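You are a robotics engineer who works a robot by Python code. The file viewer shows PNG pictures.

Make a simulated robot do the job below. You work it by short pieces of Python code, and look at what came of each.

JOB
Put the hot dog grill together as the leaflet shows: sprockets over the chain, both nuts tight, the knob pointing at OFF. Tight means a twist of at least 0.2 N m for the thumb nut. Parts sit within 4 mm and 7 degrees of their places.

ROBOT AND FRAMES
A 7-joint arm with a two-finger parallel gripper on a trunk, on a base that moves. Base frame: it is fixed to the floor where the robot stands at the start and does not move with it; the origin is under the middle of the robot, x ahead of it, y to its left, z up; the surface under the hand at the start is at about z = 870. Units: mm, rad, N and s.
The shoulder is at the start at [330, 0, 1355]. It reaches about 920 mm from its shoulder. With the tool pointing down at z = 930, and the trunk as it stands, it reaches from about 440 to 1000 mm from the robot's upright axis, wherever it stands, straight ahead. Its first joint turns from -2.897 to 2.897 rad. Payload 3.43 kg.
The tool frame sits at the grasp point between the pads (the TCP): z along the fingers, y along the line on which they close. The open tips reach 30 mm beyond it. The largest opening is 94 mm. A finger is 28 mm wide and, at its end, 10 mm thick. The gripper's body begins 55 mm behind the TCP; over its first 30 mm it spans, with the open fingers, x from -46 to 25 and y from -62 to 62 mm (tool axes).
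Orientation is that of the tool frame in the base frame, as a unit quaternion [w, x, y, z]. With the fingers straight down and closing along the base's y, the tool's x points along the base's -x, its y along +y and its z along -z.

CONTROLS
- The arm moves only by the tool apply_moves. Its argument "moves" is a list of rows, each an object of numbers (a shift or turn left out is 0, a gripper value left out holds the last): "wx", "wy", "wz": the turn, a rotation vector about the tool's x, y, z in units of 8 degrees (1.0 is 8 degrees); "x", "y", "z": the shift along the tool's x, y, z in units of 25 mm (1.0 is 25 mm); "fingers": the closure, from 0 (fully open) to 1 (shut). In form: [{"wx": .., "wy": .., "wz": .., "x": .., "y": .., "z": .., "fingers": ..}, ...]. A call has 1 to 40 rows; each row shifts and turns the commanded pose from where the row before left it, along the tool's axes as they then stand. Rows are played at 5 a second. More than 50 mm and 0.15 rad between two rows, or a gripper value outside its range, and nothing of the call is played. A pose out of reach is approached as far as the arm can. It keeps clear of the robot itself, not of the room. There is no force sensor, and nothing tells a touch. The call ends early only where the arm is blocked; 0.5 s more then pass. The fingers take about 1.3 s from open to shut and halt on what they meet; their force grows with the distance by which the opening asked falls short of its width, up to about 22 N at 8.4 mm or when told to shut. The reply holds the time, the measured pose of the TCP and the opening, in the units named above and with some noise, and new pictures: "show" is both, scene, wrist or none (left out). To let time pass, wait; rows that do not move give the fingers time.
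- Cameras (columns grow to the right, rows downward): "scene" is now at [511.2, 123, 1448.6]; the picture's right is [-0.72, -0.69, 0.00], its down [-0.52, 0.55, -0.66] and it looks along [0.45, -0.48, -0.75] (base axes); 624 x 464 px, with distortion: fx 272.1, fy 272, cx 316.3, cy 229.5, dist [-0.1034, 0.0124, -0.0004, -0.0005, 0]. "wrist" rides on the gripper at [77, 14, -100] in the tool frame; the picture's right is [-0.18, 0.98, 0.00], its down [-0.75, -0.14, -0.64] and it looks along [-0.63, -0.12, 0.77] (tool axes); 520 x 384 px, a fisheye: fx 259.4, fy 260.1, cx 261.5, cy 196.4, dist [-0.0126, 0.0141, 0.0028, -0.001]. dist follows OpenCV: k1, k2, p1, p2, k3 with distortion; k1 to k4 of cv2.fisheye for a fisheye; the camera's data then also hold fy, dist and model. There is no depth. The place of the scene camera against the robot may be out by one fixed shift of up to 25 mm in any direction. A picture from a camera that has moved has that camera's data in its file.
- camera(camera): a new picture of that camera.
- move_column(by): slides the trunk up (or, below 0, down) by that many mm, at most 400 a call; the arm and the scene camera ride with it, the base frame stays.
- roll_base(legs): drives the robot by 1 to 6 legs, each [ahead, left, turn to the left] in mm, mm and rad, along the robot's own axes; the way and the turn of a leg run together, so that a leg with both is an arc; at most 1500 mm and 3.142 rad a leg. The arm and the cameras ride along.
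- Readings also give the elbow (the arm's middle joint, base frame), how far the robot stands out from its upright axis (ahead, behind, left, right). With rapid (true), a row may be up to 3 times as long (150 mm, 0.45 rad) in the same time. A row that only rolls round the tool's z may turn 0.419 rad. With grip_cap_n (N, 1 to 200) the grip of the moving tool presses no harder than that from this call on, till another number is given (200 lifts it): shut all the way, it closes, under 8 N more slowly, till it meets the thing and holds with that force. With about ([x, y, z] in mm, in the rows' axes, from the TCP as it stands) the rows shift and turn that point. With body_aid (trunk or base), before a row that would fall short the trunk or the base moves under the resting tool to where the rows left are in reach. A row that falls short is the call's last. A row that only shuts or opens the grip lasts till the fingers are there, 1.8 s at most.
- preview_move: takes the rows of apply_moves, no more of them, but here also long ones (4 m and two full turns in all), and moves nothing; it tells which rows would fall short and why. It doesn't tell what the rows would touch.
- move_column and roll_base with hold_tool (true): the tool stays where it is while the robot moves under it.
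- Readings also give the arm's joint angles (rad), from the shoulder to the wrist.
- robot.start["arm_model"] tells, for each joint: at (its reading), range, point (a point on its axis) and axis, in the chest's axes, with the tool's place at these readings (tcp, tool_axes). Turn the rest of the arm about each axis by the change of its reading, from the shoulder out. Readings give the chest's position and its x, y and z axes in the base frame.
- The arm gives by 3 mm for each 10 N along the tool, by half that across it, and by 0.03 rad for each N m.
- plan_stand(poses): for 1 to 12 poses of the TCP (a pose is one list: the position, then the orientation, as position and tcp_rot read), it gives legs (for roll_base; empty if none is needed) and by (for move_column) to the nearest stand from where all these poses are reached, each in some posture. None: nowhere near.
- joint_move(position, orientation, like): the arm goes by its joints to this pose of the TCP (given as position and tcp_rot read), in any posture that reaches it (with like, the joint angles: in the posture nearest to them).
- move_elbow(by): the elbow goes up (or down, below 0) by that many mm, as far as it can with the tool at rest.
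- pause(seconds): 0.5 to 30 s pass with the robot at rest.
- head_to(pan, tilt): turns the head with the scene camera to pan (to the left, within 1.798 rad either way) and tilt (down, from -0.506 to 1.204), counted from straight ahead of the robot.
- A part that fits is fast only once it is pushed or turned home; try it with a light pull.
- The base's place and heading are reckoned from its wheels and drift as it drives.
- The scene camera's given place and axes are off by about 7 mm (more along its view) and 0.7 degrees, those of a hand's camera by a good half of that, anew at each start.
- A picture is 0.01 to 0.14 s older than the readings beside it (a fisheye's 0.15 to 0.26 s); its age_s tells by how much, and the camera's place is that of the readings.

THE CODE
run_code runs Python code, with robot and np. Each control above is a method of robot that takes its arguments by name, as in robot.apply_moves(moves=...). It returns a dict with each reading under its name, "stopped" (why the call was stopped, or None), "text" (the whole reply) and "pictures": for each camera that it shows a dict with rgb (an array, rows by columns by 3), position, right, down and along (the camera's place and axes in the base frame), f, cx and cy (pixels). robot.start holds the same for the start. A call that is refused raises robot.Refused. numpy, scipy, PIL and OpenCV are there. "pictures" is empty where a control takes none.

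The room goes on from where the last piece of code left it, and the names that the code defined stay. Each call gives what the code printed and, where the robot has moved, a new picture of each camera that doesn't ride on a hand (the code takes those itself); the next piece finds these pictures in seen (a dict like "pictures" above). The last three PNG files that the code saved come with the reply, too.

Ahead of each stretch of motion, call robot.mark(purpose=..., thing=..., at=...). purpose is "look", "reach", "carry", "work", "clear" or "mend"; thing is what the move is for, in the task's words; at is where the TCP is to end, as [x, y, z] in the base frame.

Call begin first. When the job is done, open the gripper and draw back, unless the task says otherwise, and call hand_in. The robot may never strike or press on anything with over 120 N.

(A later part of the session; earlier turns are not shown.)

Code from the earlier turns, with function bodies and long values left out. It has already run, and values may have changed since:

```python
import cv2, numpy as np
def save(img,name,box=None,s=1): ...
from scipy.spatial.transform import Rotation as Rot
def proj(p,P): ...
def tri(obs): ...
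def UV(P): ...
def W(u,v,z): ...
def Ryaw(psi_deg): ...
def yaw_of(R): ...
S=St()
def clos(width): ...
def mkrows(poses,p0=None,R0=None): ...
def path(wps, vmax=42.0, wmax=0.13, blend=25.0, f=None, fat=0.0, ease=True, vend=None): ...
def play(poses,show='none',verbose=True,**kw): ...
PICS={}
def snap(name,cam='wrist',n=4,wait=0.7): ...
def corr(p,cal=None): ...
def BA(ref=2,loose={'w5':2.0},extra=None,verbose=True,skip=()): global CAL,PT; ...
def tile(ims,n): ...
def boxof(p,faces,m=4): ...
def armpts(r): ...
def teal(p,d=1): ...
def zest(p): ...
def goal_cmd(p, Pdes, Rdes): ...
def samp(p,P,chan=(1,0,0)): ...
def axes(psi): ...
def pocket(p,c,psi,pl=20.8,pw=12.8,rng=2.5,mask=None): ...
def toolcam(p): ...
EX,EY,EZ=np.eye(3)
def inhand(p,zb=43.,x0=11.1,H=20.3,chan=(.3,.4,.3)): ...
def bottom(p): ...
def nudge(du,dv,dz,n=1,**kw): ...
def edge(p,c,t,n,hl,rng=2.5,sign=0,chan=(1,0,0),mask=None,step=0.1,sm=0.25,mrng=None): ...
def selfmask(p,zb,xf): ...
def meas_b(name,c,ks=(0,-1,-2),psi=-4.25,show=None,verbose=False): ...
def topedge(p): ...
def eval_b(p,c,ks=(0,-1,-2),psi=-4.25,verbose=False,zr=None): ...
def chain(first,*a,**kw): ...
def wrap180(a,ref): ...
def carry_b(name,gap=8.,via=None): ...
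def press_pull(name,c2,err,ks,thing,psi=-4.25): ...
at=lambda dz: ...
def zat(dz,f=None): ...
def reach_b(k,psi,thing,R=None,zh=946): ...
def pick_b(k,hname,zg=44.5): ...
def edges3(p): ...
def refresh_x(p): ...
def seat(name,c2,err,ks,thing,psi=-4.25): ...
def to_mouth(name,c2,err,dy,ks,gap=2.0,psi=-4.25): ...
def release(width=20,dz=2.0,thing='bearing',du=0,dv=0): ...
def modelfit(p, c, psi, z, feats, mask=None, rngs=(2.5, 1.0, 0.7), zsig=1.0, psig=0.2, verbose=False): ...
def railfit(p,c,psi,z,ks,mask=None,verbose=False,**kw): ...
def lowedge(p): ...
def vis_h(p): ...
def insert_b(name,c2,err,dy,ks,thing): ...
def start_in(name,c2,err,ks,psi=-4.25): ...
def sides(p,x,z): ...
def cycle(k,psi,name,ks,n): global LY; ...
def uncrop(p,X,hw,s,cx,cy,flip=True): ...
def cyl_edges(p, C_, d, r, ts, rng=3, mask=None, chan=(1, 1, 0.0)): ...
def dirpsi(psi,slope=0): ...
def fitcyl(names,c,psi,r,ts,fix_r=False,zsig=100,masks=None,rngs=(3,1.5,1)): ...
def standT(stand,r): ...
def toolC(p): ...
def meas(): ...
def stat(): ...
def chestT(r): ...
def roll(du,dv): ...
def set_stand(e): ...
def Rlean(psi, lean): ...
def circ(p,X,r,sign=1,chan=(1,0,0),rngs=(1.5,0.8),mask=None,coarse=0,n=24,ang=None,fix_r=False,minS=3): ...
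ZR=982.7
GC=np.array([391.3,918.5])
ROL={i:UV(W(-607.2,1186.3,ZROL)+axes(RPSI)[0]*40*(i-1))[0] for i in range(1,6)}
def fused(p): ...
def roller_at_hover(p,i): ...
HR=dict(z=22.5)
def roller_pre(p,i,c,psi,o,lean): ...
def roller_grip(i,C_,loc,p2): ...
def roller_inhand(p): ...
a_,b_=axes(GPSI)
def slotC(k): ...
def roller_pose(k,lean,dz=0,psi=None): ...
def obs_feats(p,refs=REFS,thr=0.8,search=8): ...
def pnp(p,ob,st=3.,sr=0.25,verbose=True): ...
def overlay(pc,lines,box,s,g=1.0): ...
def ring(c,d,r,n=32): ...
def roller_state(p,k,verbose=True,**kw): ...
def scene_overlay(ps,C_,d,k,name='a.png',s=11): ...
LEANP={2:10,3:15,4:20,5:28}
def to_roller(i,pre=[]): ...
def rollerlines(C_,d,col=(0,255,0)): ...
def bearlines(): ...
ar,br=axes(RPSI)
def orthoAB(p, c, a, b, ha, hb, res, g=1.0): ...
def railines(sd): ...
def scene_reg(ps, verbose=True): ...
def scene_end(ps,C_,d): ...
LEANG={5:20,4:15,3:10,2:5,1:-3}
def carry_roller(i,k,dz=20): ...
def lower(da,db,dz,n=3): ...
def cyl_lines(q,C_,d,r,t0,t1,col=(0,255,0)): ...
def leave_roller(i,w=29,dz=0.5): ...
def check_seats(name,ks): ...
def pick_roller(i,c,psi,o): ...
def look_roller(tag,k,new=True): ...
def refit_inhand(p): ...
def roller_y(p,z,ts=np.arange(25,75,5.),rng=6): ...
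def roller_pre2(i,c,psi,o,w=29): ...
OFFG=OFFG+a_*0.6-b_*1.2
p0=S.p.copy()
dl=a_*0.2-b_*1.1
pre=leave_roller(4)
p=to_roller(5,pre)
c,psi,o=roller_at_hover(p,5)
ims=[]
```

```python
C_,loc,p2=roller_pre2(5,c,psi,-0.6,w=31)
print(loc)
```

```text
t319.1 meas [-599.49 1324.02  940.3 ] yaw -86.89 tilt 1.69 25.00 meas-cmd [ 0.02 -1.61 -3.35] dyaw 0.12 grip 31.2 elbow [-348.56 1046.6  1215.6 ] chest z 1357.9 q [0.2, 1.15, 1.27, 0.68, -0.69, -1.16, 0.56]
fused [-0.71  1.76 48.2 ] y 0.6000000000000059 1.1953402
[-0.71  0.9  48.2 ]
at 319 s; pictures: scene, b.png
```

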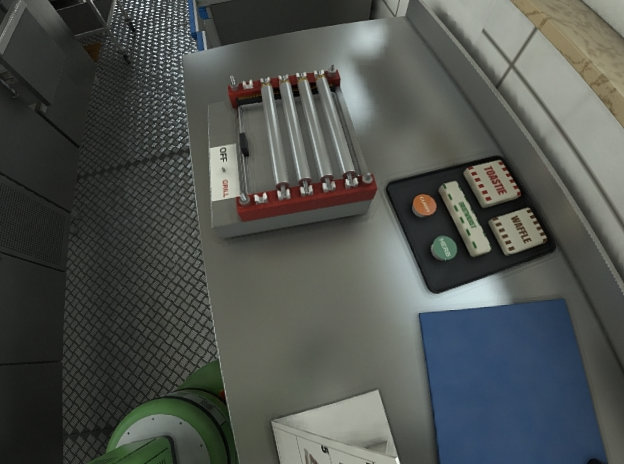

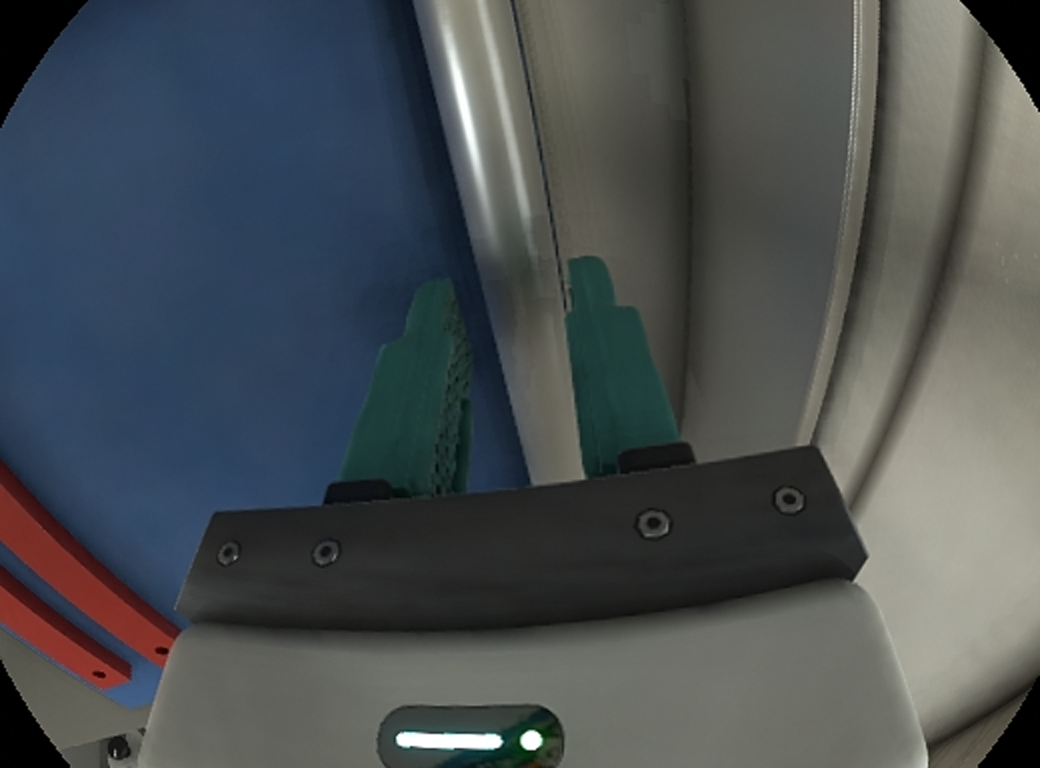

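```python
HR['z']=23.5
p=roller_grip(5,C_,loc,p2); HR['loc'][1]=-0.4; print(roller_inhand(p)); save(p['rgb'],'b.png',s=2)
```

```text
t320.4 meas [-601.44 1336.38  918.8 ] yaw -86.89 tilt 1.69 25.00 meas-cmd [-2.19 -0.98 -3.09] dyaw 0.12 grip 31.2 elbow [-378.53 1036.35 1217.2 ] chest z 1357.9 q [0.29, 1.14, 1.21, 0.47, -0.7, -1.05, 0.64]
t321.4 meas [-601.45 1336.6   918.6 ] yaw -86.87 tilt 1.59 24.95 meas-cmd [-2.19 -0.76 -3.29] dyaw 0.14 grip 24.3 elbow [-377.68 1033.5  1218.4 ] chest z 1357.9 q [0.29, 1.14, 1.21, 0.47, -0.7, -1.05, 0.64]
in hand [ 1.45  0.45 22.99] {'z': 23.5, 'loc': array([ 0.55, -0.1 , 22.99]), 'dir': array([1., 0., 0.])}
(16, array([-0. , -0.1, -0.1, -0.1, -0.1, -0.1, -0.1, -0.1, -0.1, -0. , -0.1, -0. , -0.1, -0. , -0.1,  0. ]))
at 321 s; pictures: scene, b.png
```

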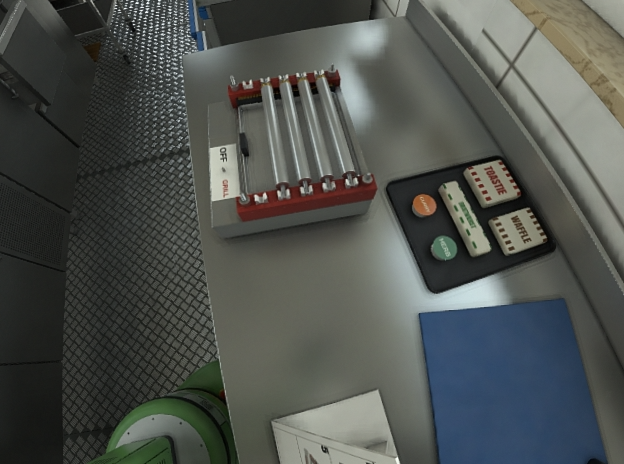

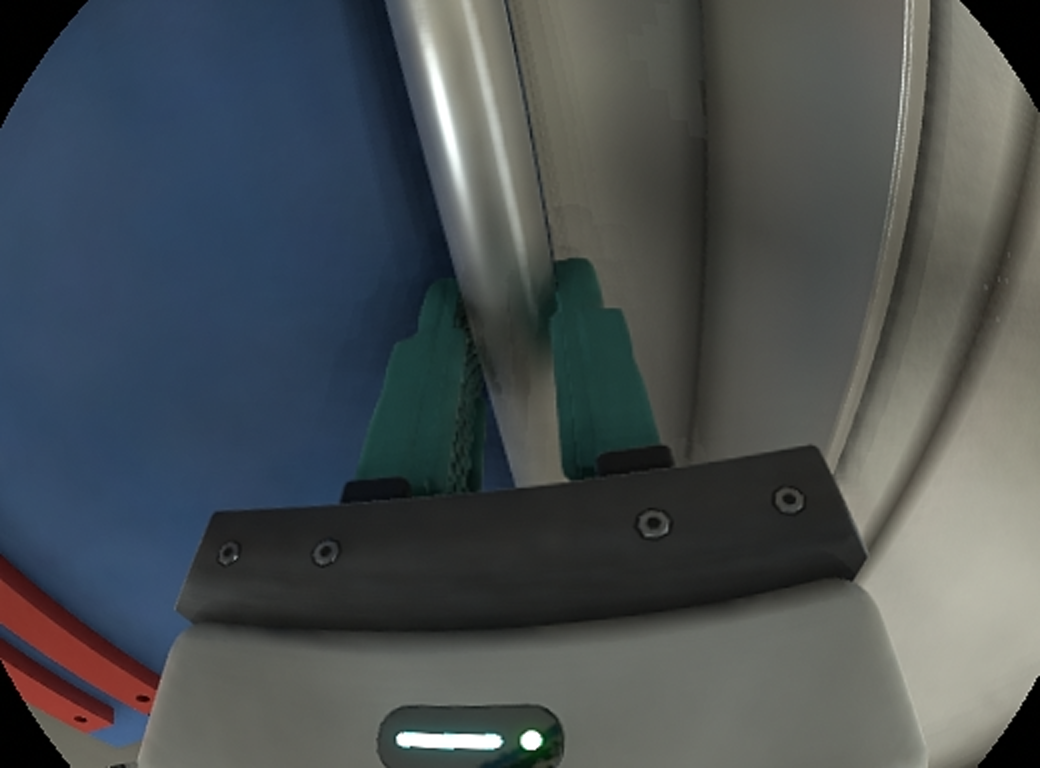

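```python
LEANG[1]=1; OFFG=OFFG+b_*0.3
if carry_roller(5,1,dz=19): C_,d,rel,sb=look_roller('r5a',1)
```

```text
every row is in reach 36
t328.9 meas [ 394.95  836.9  1029.7 ] yaw -93.98 tilt 0.22 0.70 meas-cmd [-2.27 -2.05  2.81] dyaw 0.25 grip 24.3 elbow [ 115.96  663.9  1271.4 ] chest z 1357.7 q [-1.82, 1.32, 1.41, 0.72, -1.3, -1.48, 2.75]
in hand (11, array([ 0. ,  0.1, -0. ,  0. , -0. ,  0.1,  0.1,  0.1,  0.1,  0.1,  0.1]))
rel slot a,b,z [-1.57 -3.85 19.52] +u end a -0.88 z 0.55 n 4
end [0.31 0.27 0.87 0.58 1.49] db -1.11 scene b -2.16
at 329 s; pictures: scene, a.png, b.png
```

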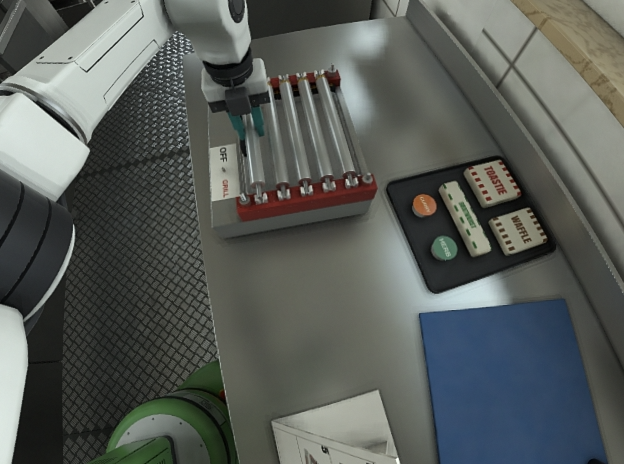

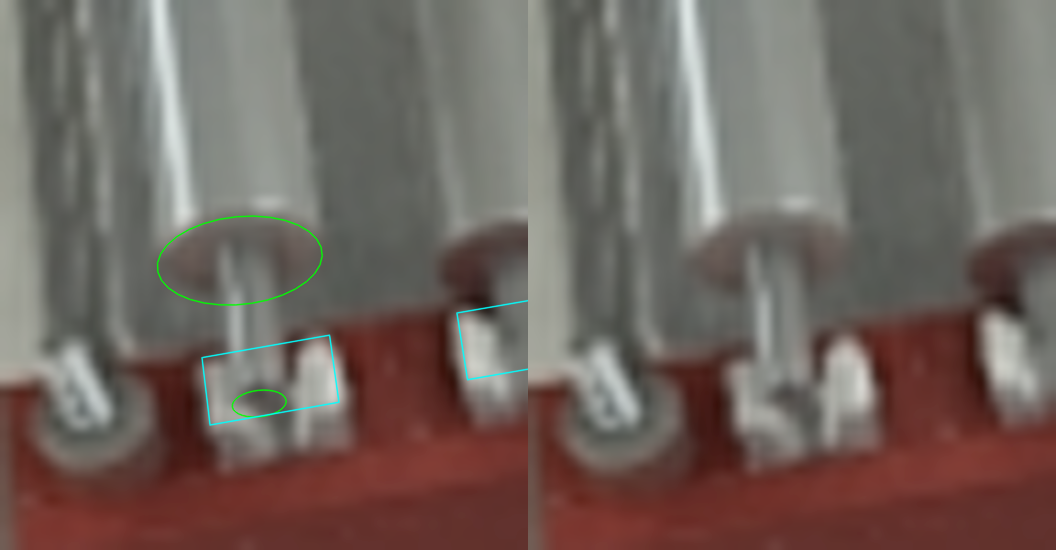

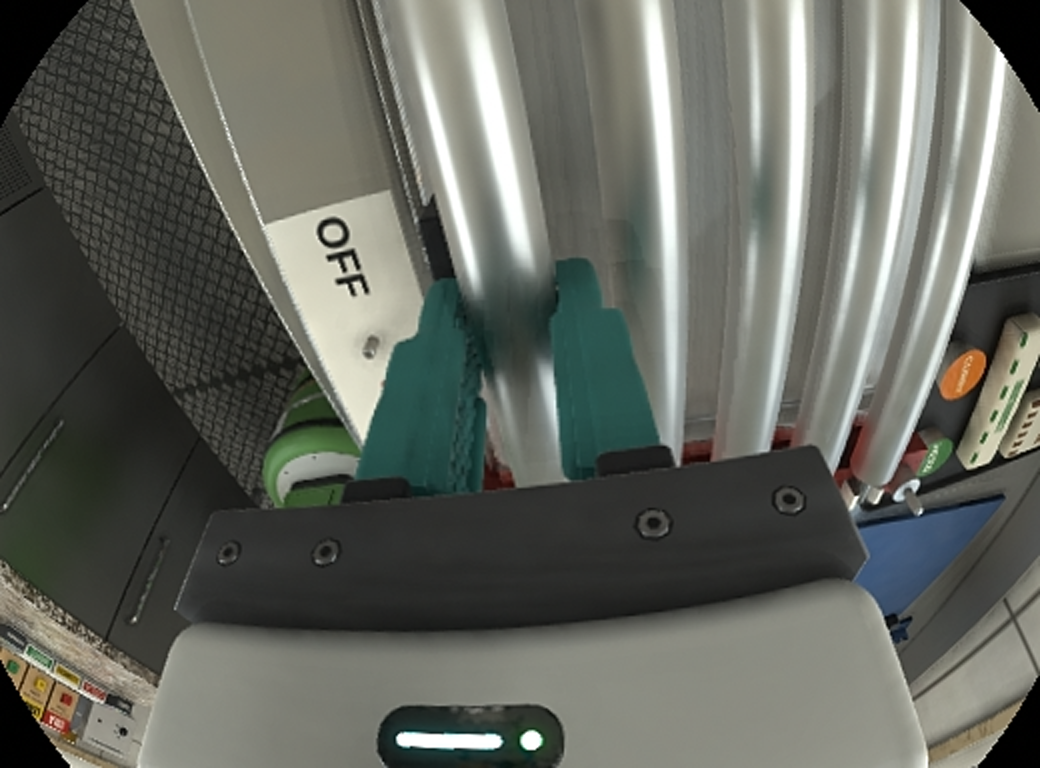

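```python
S_R0=S.R.copy(); Rn=Rot.from_euler('z',np.radians(-0.25)).as_matrix()@S.R
print(yaw_of(S.R),yaw_of(Rn))
p0=S.p.copy(); dl=a_*1.7+b_*1.6
play([(p0+dl*t-EZ*z,Rn,None) for t,z in ((0.6,2.5),(1,6),(1,9.3))]); C_,d,rel,sb=look_roller('r5b',1)
```

```text
-94.22999999999999 -94.47999999999999
t329.8 meas [ 395.47  837.76 1018.8 ] yaw -94.55 tilt 0.21 0.70 meas-cmd [-3.22 -3.01  1.21] dyaw -0.07 grip 24.3 elbow [ 114.54  668.57 1269.  ] chest z 1357.7 q [-1.81, 1.31, 1.41, 0.7, -1.29, -1.46, 2.77]
slipped, loc [ 0.55 -0.4  24.17]
in hand (15, array([0.3, 0. , 0.2, 0. , 0.2, 0. , 0.1, 0. , 0.1, 0.1, 0. , 0.1, 0. , 0.1, 0.1]))
rel slot a,b,z [ 0.16 -2.46  8.37] +u end a 0.54 z 0.46 n 3
end [1.22 1.29 2.13 0.34 1.13] db -1.19 scene b -0.05
at 330 s; pictures: scene, a.png, b.png
```

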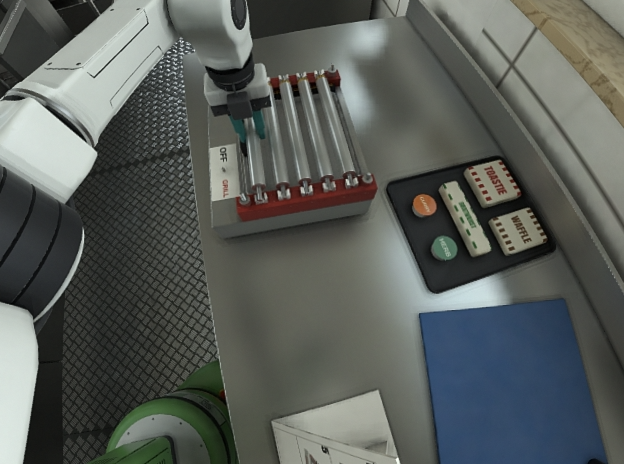

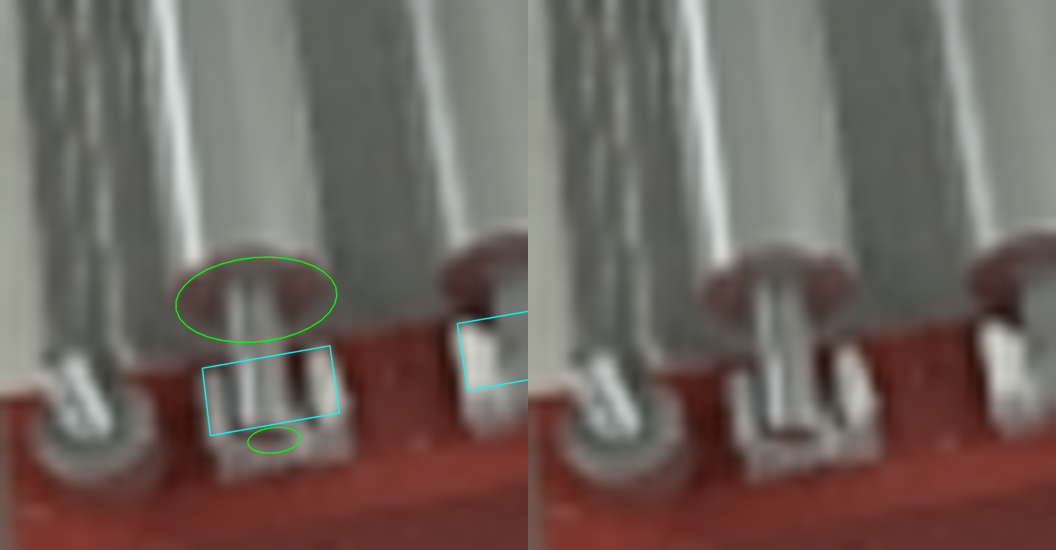

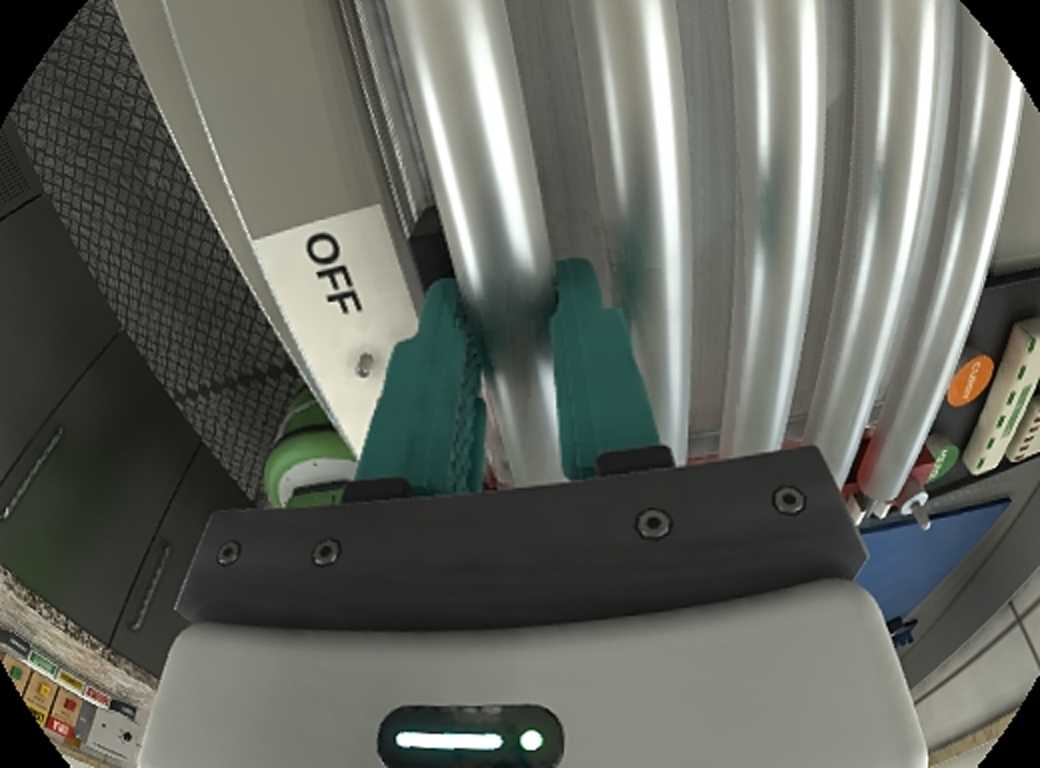

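```python
HR['loc'][2]=23.4
lower(0.2,0,9.3,4); C_,d,rel,sb=look_roller('r5i',1)
```

```text
t331.1 meas [ 396.81  838.01 1012.  ] yaw -94.55 tilt 0.21 0.70 meas-cmd [-1.86 -2.96  3.71] dyaw -0.07 grip 24.3 elbow [ 113.89  669.99 1265.6 ] chest z 1357.7 q [-1.8, 1.3, 1.4, 0.67, -1.28, -1.45, 2.78]
in hand (16, array([0.1, 0. , 0. , 0. , 0.1, 0.1, 0.1, 0.1, 0. , 0.1, 0. , 0.1, 0. , 0.1, 0. , 0.1]))
rel slot a,b,z [ 0.39 -2.01  0.43] +u end a 0.65 z 0.76 n 3
end [2.67 2.44 2.65 2.62 1.87] db -1.13 scene b 1.74
at 331 s; pictures: scene, a.png, b.png
```

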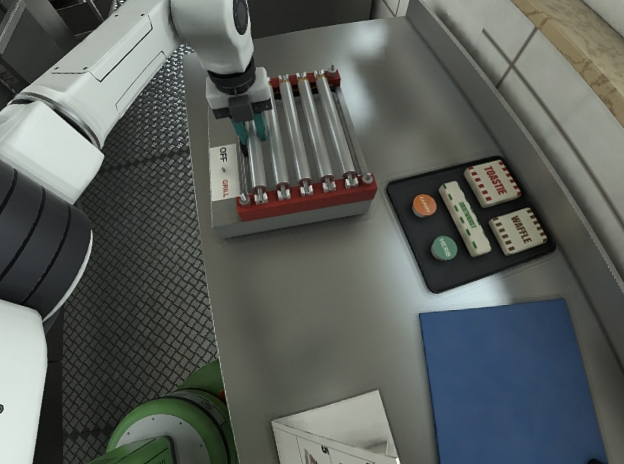

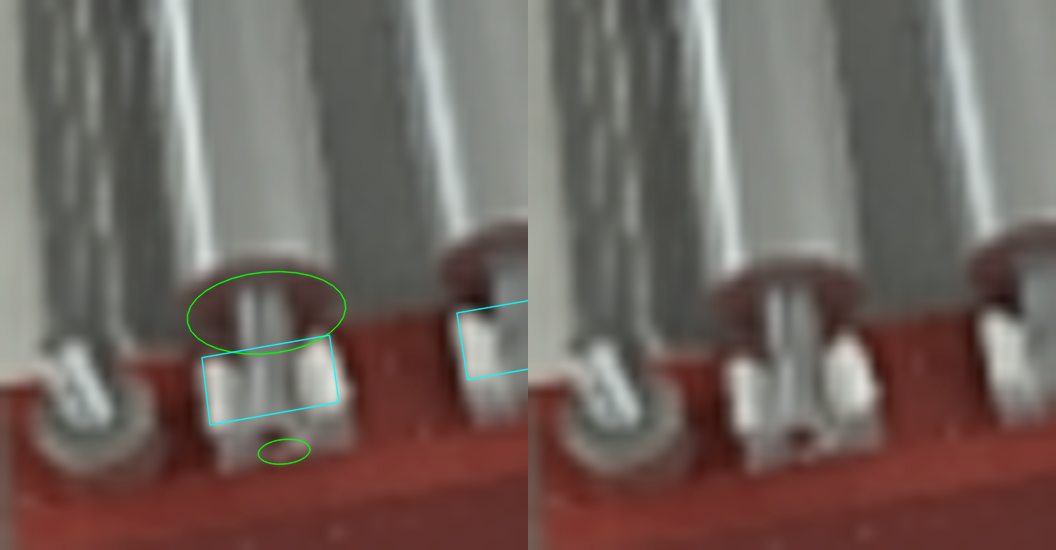

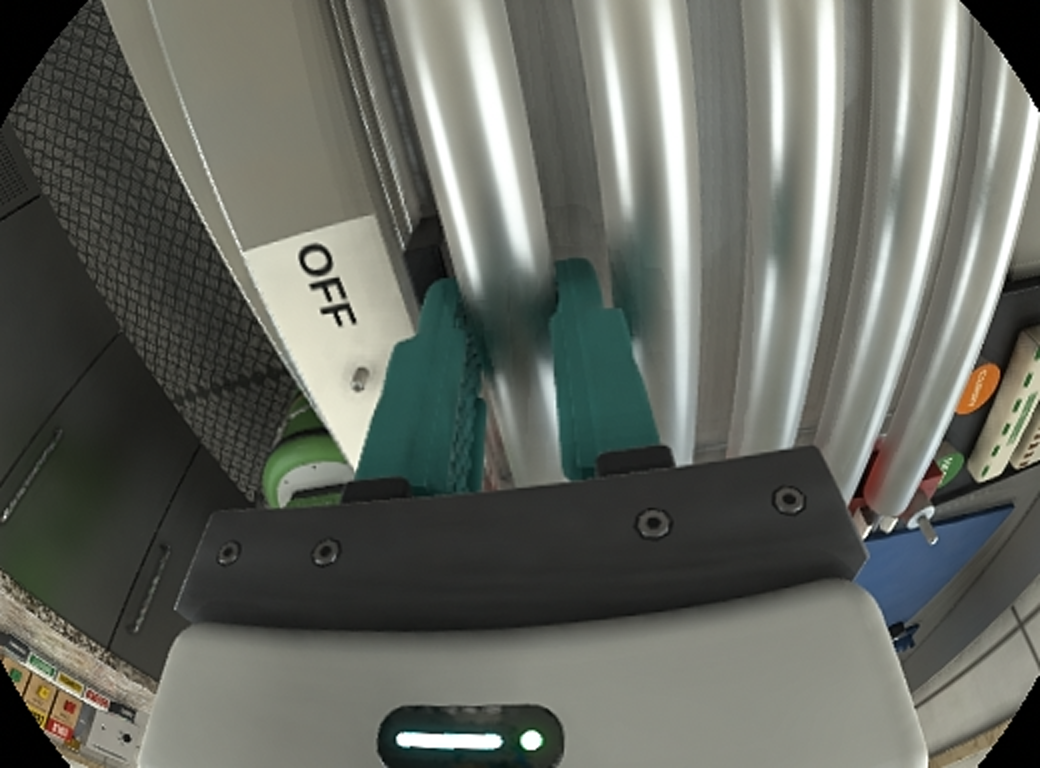

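```python
ims=[]
for n,k in (('r1h','bh1'),('r1p','bh1'),('r2p','bh1'),('r2c','bh1'),('r1c','bh2'),('r1h','bh2'),('r1h','bh3'),('r3h','bh4')):
    im=orthoAB(corr(PICS[n]),W(*PT[k]),ar,br,22,22,0.15,0.6); cv2.putText(im,n+k,(60,50),0,0.6,(0,255,0),1); ims.append(im)
    print(n,np.array([ar,br,EZ])@(corr(PICS[n])['position']-W(*PT[k])))
save(tile(ims,4),'a.png')
STUD={s+e:W(*GC,ZR)+b_*144.1*sg+a_*108*se for s,sg in (('L',1),('R',-1)) for e,se in (('f',-1),('r',1))}
for k in STUD:
    vis=[]
    for n,pp in PICS.items():
        if pp['cam']!='wrist': continue
        q=corr(pp); c=STUD[k]+EZ*30; uv=proj(q,np.array([c]))[0]; h,w_=pp['rgb'].shape[:2]
        if 10<uv[0]<w_-10 and 8<uv[1]<240 and (c-q['position'])@q['along']>0 and not teal(pp,2)[int(uv[1]),int(uv[0])]: vis.append((round(np.linalg.norm(c-q['position'])),n,np.round(uv).astype(int).tolist()))
    print(k,sorted(vis)[:10])
```

```text
r1h [ 35.01 -25.1  230.34]
r1p [ 49.56 -30.93 164.8 ]
r2p [ 83.12 -31.05 165.61]
r2c [ 86.22 -31.71 132.81]
r1c [ 99.67 -28.42 134.92]
r1h [ 83.05 -24.64 230.57]
r1h [ 35.03 190.62 230.32]
r3h [139.62 183.9  224.93]
Traceback (most recent call last):
  File "code140", line 12, in <module>
    if 10<uv[0]<w_-10 and 8<uv[1]<240 and (c-q['position'])@q['along']>0 and not teal(pp,2)[int(uv[1]),int(uv[0])]: vis.append((round(np.linalg.norm(c-q['position'])),n,np.round(uv).astype(int).tolist()))
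                                                                                 ~~~~^^^^^^
  File "code37", line 3, in teal
    I=p['f32']; R_,G_,B_=I[...,0],I[...,1],I[...,2]
      ~^^^^^^^
KeyError: 'f32'
at 331 s; pictures: a.png
```

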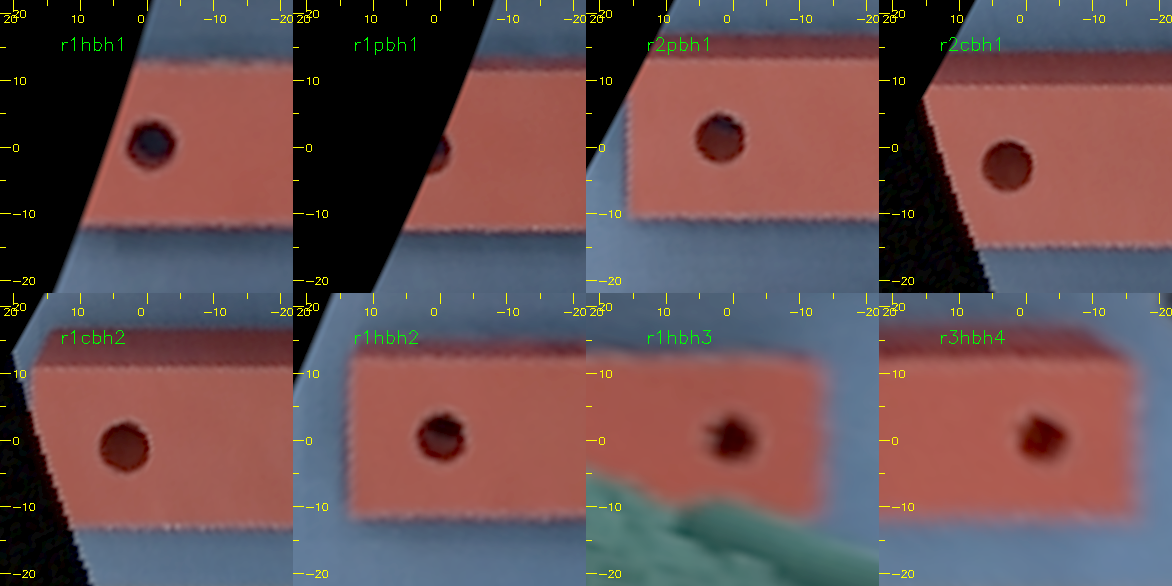

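```python
for n,pp in PICS.items():
    if 'f32' not in pp: pp['f32']=pp['rgb'].astype(np.float32)
VIS={}
for k in STUD:
    vis=[]
    for n,pp in PICS.items():
        if pp['cam']!='wrist': continue
        q=corr(pp); c=STUD[k]+EZ*30; uv=proj(q,np.array([c]))[0]; h,w_=pp['rgb'].shape[:2]
        if 10<uv[0]<w_-10 and 8<uv[1]<(255 if uv[0]<430 and uv[0]>85 else 330) and (c-q['position'])@q['along']>0 and not teal(pp,2)[int(uv[1]),int(uv[0])]: vis.append((round(np.linalg.norm(c-q['position'])),n,np.round(uv).astype(int).tolist()))
    VIS[k]=sorted(vis); print(k,VIS[k][:14])
def sideview(q,c,hw,z0,z1,res,g=0.8):
    # picture on the upright plane through c that faces the camera
    d=np.array(q['position'])-c; d[2]=0; d/=np.linalg.norm(d); e=np.cross(EZ,d)
    return orthoAB(q,c+EZ*(z0+z1)/2,EZ,-e,(z1-z0)/2,hw,res,g)
ims=[]
for k in STUD:
    ok=[]
    for D,n,uv in VIS[k]:
        q=corr(PICS[n]); v=q['position']-STUD[k]-EZ*30
        if np.hypot(v[0],v[1])/v[2]>0.45: ok.append(n)
    for n in ok[:4]:
        im=sideview(corr(PICS[n]),STUD[k],16,0,60,0.14); cv2.putText(im,k+' '+n,(60,50),0,0.6,(0,255,0),1); ims.append(im)
save(tile(ims[:8],4),'a.png'); save(tile(ims[8:],4),'b.png')
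```

```text
Lf [(105, 'L2p', [224, 34]), (108, 'L2i', [223, 32]), (109, 'L2m1', [227, 36]), (109, 'L2m2', [227, 35]), (110, 'L2m0', [229, 34]), (112, 'L1p', [248, 127]), (116, 'L1i', [246, 123]), (119, 'L2a', [228, 30]), (123, 'L1m0', [245, 119]), (133, 'L1a', [250, 116]), (386, 'w0', [234, 194])]
Lr [(182, 'L4m0', [277, 253]), (182, 'L4q4', [276, 254]), (182, 'L4q5', [278, 254]), (184, 'L4a', [273, 245]), (392, 'R1p', [508, 271]), (394, 'R1i', [506, 269]), (397, 'R1a', [501, 259]), (398, 'R1m0', [504, 264])]
Rf [(102, 'R2p', [221, 35]), (107, 'R2i', [227, 38]), (112, 'R2m0', [224, 32]), (113, 'R1p', [244, 131]), (117, 'R1i', [245, 127]), (120, 'R2a', [227, 36]), (125, 'R1m0', [250, 121]), (131, 'R1a', [244, 112]), (277, 'w10', [278, 247]), (451, 'w0', [63, 146])]
Rr [(179, 'R4i', [275, 253]), (182, 'R4m0', [278, 251]), (184, 'R4a', [275, 244]), (262, 'r1q', [280, 214]), (278, 'r4i', [435, 274]), (295, 'r5i', [468, 272]), (298, 'r5b', [464, 265]), (302, 'r5a', [461, 258]), (304, 'w12', [493, 291]), (304, 'w13', [493, 290]), (308, 'w11', [492, 277]), (341, 'w10', [454, 218]), (349, 'L4i', [24, 267]), (349, 'L4p', [23, 269])]
at 331 s; pictures: a.png, b.png
```

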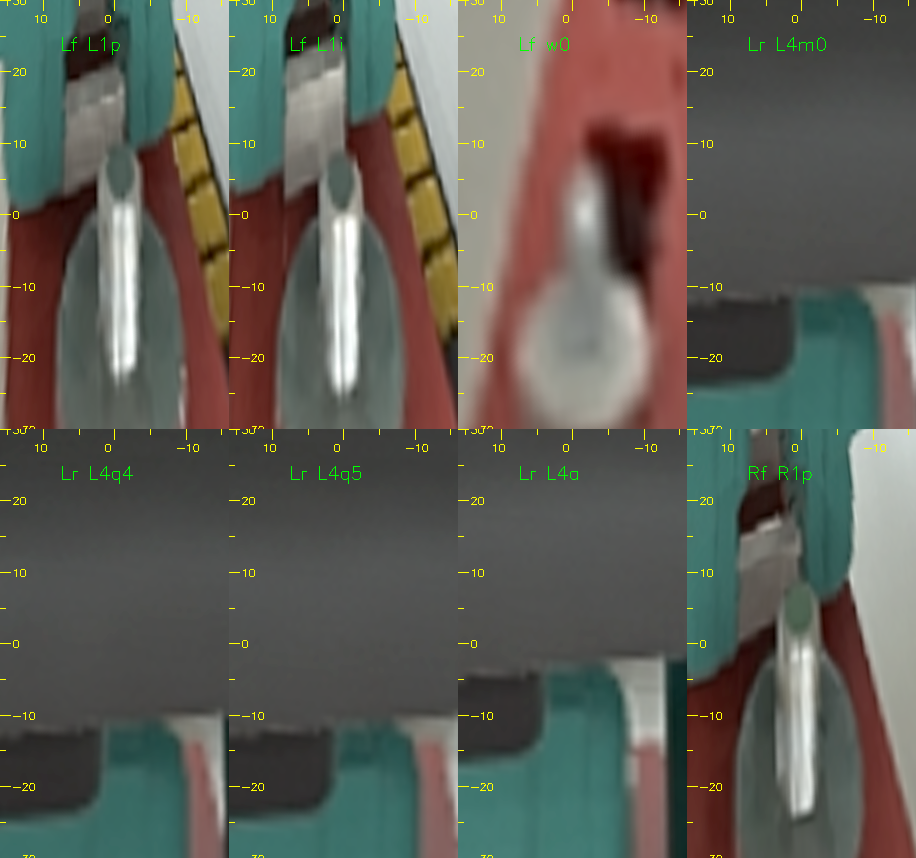

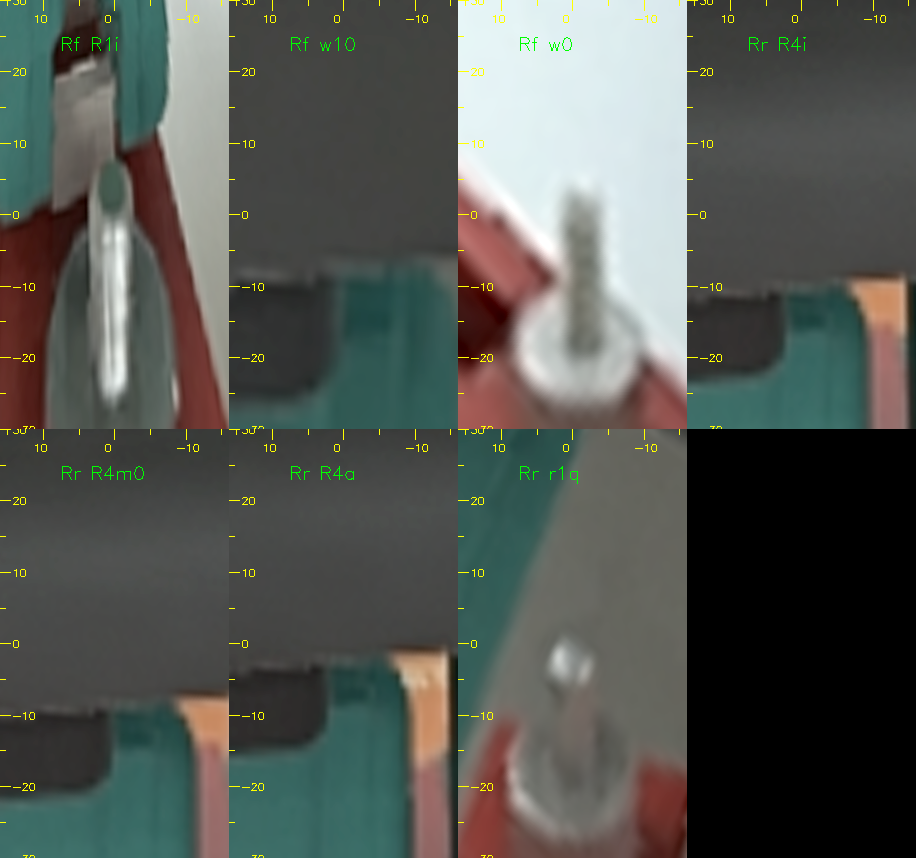

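```python
ims=[]
for n in ('r5a','r5b','r5i','r1q'):
    im=sideview(corr(PICS[n]),STUD['Rr'],16,0,50,0.12); cv2.putText(im,n,(60,50),0,0.6,(0,255,0),1); ims.append(im)
save(tile(ims,4),'a.png')
ims=[]
for n,k in (('L2p','Lf'),('L2a','Lf'),('L1p','Lf'),('L1a','Lf'),('R2p','Rf'),('R2a','Rf'),('R1p','Rf'),('R1a','Rf')):
    q=corr(PICS[n]); im=orthoAB(q,STUD[k]+EZ*34,a_,b_,16,14,0.1,0.9); cv2.putText(im,n,(60,50),0,0.6,(0,255,0),1); ims.append(im)
    print(n,np.array([a_,b_,EZ])@(q['position']-STUD[k]-EZ*34))
save(tile(ims,4),'b.png')
```

```text
L2p [-4.89 14.47 99.53]
L2a [ -5.17  14.77 114.23]
L1p [-46.06  12.86  97.69]
L1a [-49.76  14.06 118.39]
R2p [-5.47 15.67 96.98]
R2a [ -7.54  15.86 114.58]
R1p [-47.45  15.73  97.48]
R1a [-46.09  16.18 117.98]
at 331 s; pictures: a.png, b.png
```

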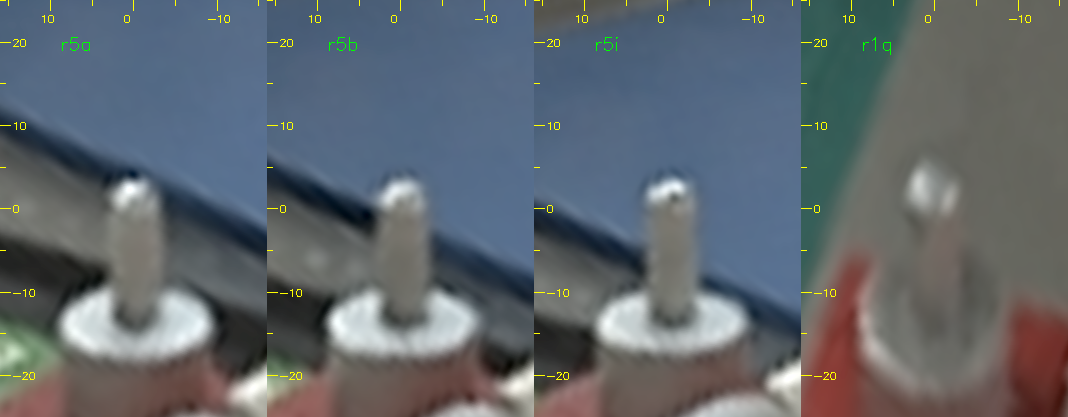

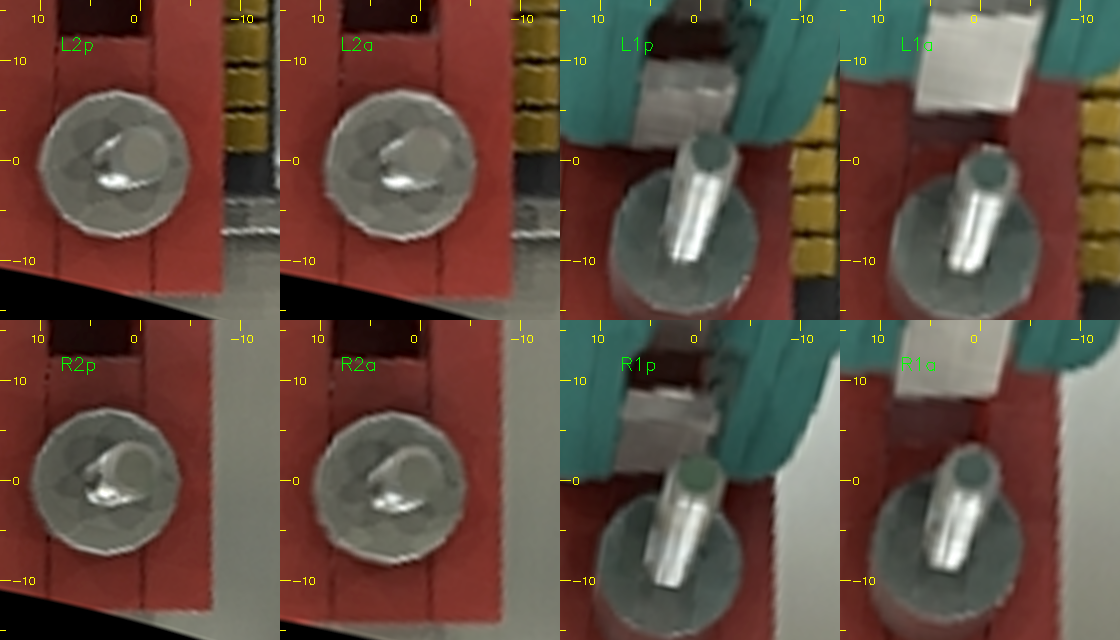

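```python
save(np.hstack([cv2.resize(PICS[n]['rgb'][60:280,0:160],None,fx=3,fy=3,interpolation=cv2.INTER_CUBIC) for n in ('r1h','r1l','r2h')]),'a.png')
for n in ('s3','s4','s5'): 
    q=corr(PICS[n]); print(n,proj(q,W(-620,960,900)))
save(PICS['s4']['rgb'],'b.png',s=2)
```

```text
s3 [[500.07 217.03]]
s4 [[221.04  64.03]]
s5 [[ 8249.7  24176.66]]
at 331 s; pictures: a.png, b.png
```

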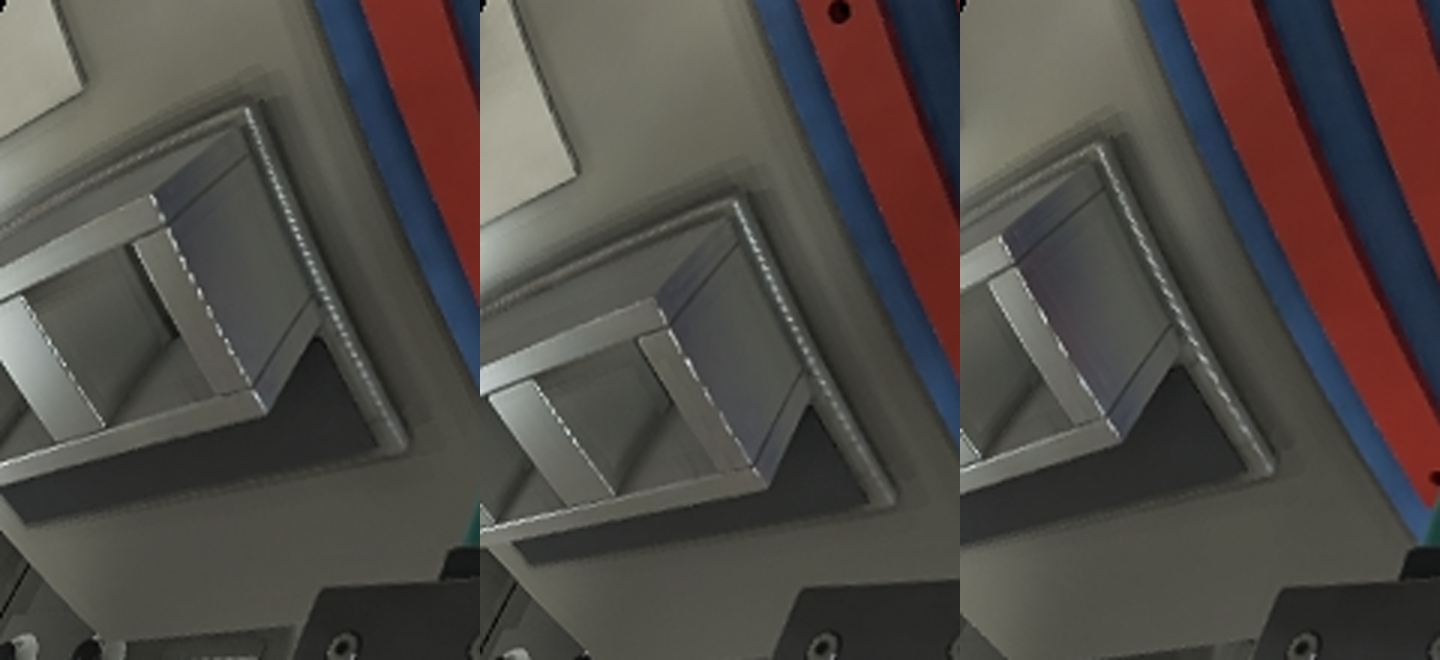

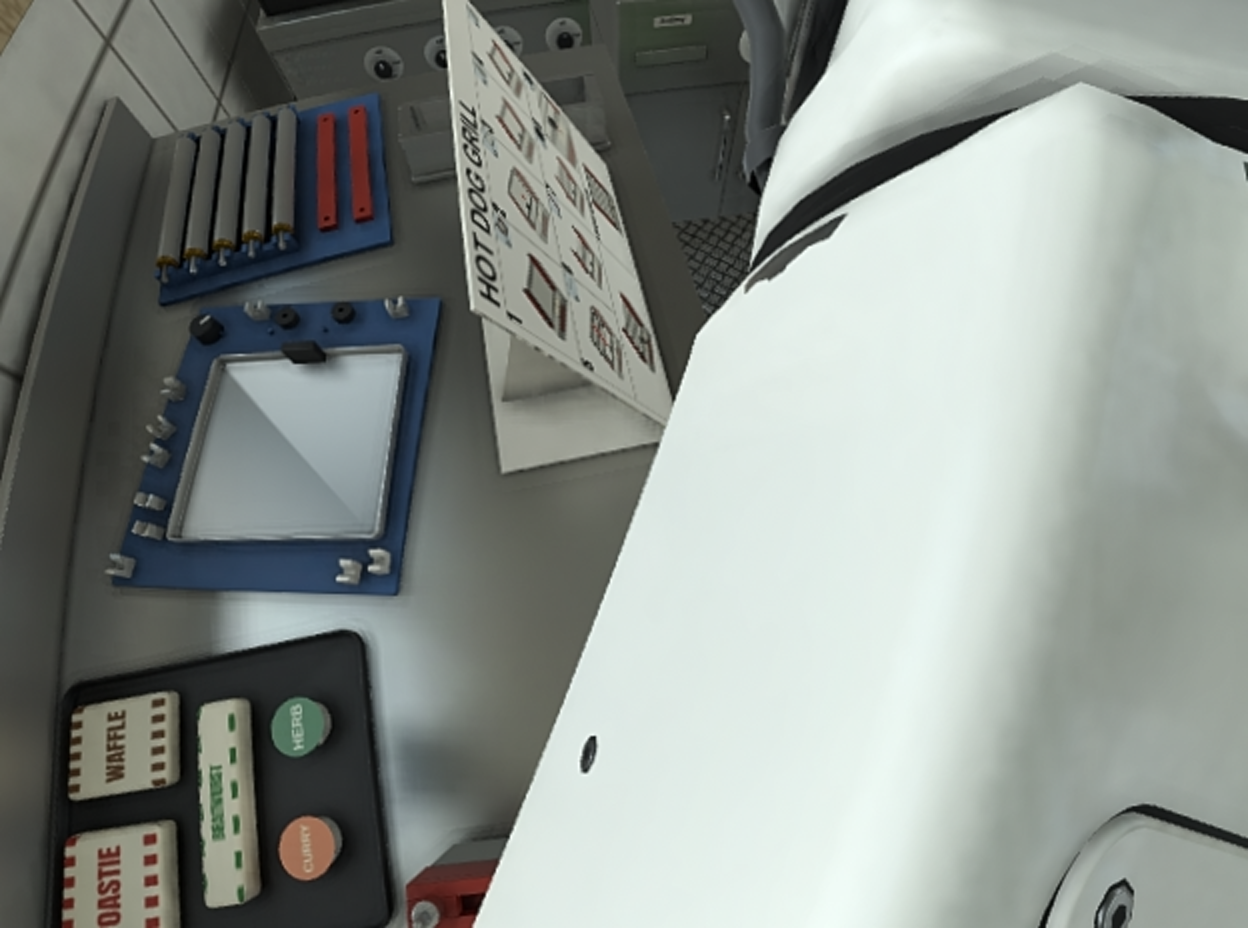

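```python
def px(x,y,k): return np.array([(x-480*k+0.5)/3-0.5,(y+0.5)/3-0.5+60])
for nm,pts in (('top near',[(152,196),(655,298),(1001,236)]),('top far',[(266,412),(766,486),(1121,442)]),('base near',[(247,108),(737,200),(1099,145)]),('base far',[(407,448),(895,500),(1274,470)])):
    X=tri([(corr(PICS[n]),px(*pt_,k)) for k,(n,pt_) in enumerate(zip(('r1h','r1l','r2h'),pts))]); print(nm,UV(X[0])[0],X[1:])
```

```text
top near [-559.82 1005.21  934.48] ([3.0, 1.8, 1.2],)
top far [-636.16 1008.55  938.25] ([2.8, 2.2, 0.7],)
base near [-554.87 1011.13  877.14] ([2.7, 1.7, 1.0],)
base far [-704.33 1015.19  879.46] ([2.3, 1.8, 0.7],)
at 331 s; pictures: none, as the robot has not moved
```

```python
play([(S.p-b_*1.0-EZ*0.4,S.R,None)]*2,verbose=False)
pre=leave_roller(5,w=29,dz=0.8)
XH=70.
BAR={'A':(W(*PT['bh2']),W(*PT['bh4'])),'B':(W(*PT['bh1']),W(*PT['bh3']))}
def bar_psi(k): d=UV(BAR[k][0]-BAR[k][1])[0]; return np.degrees(np.arctan2(-d[1],d[0]))
print(bar_psi('A'),bar_psi('B'))
ZBT=886.4; OFFB=W(-1.2,-0.8,-2.5)
def to_bar(k,pre,via):
    psi=3.05; R=Ryaw(psi-90); h=BAR[k][0].copy(); h[2]=ZBT; Pg=h-R[:,0]*XH+EZ*22.5
    robot.mark(purpose='reach',thing='red bar',at=list(Pg)); Ph=Pg+EZ*32-OFFB
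    poses=path(pre+via+[(Ph+W(60,5,75),R),(Ph+EZ*18,R)],vmax=47,blend=45,f=clos(38),fat=0.3,vend=14)
    sp,sR=S.p,S.R; S.p,S.R=Ph+EZ*18,R; poses+=path([(Ph,R)],vmax=10,vend=5); S.p,S.R=sp,sR
    pv=robot.preview_move(moves=mkrows(poses[:40])); print(pv['text'],len(poses))
    if 'every row' not in pv['text']: return None
    play(poses); return snap('bar%sh'%k)
p=to_bar('A',pre,[(W(60,1060,1100),Ryaw(-91)),(W(-300,1095,1075),Ryaw(-88))]); save(p['rgb'],'b.png',s=2)
check_seats('s24',(5,4,3,2,1))
```

```text
3.111147937341349 2.995864343217473
every row is in reach 30
t339.9 meas [-577.45 1079.91  941.4 ] yaw -87.07 tilt 0.12 -0.20 meas-cmd [-1.74 -3.03 -2.  ] dyaw -0.12 grip 38.3 elbow [-252.46 1039.79 1178.8 ] chest z 1357.9 q [-0.09, 1.06, 1.54, 1.44, -1.06, -1.54, 0.17]
5 b -0.36
4 b -0.83
3 b 0.52
2 b -0.29
1 b -0.03
at 340 s; pictures: scene, b.png, a.png
```

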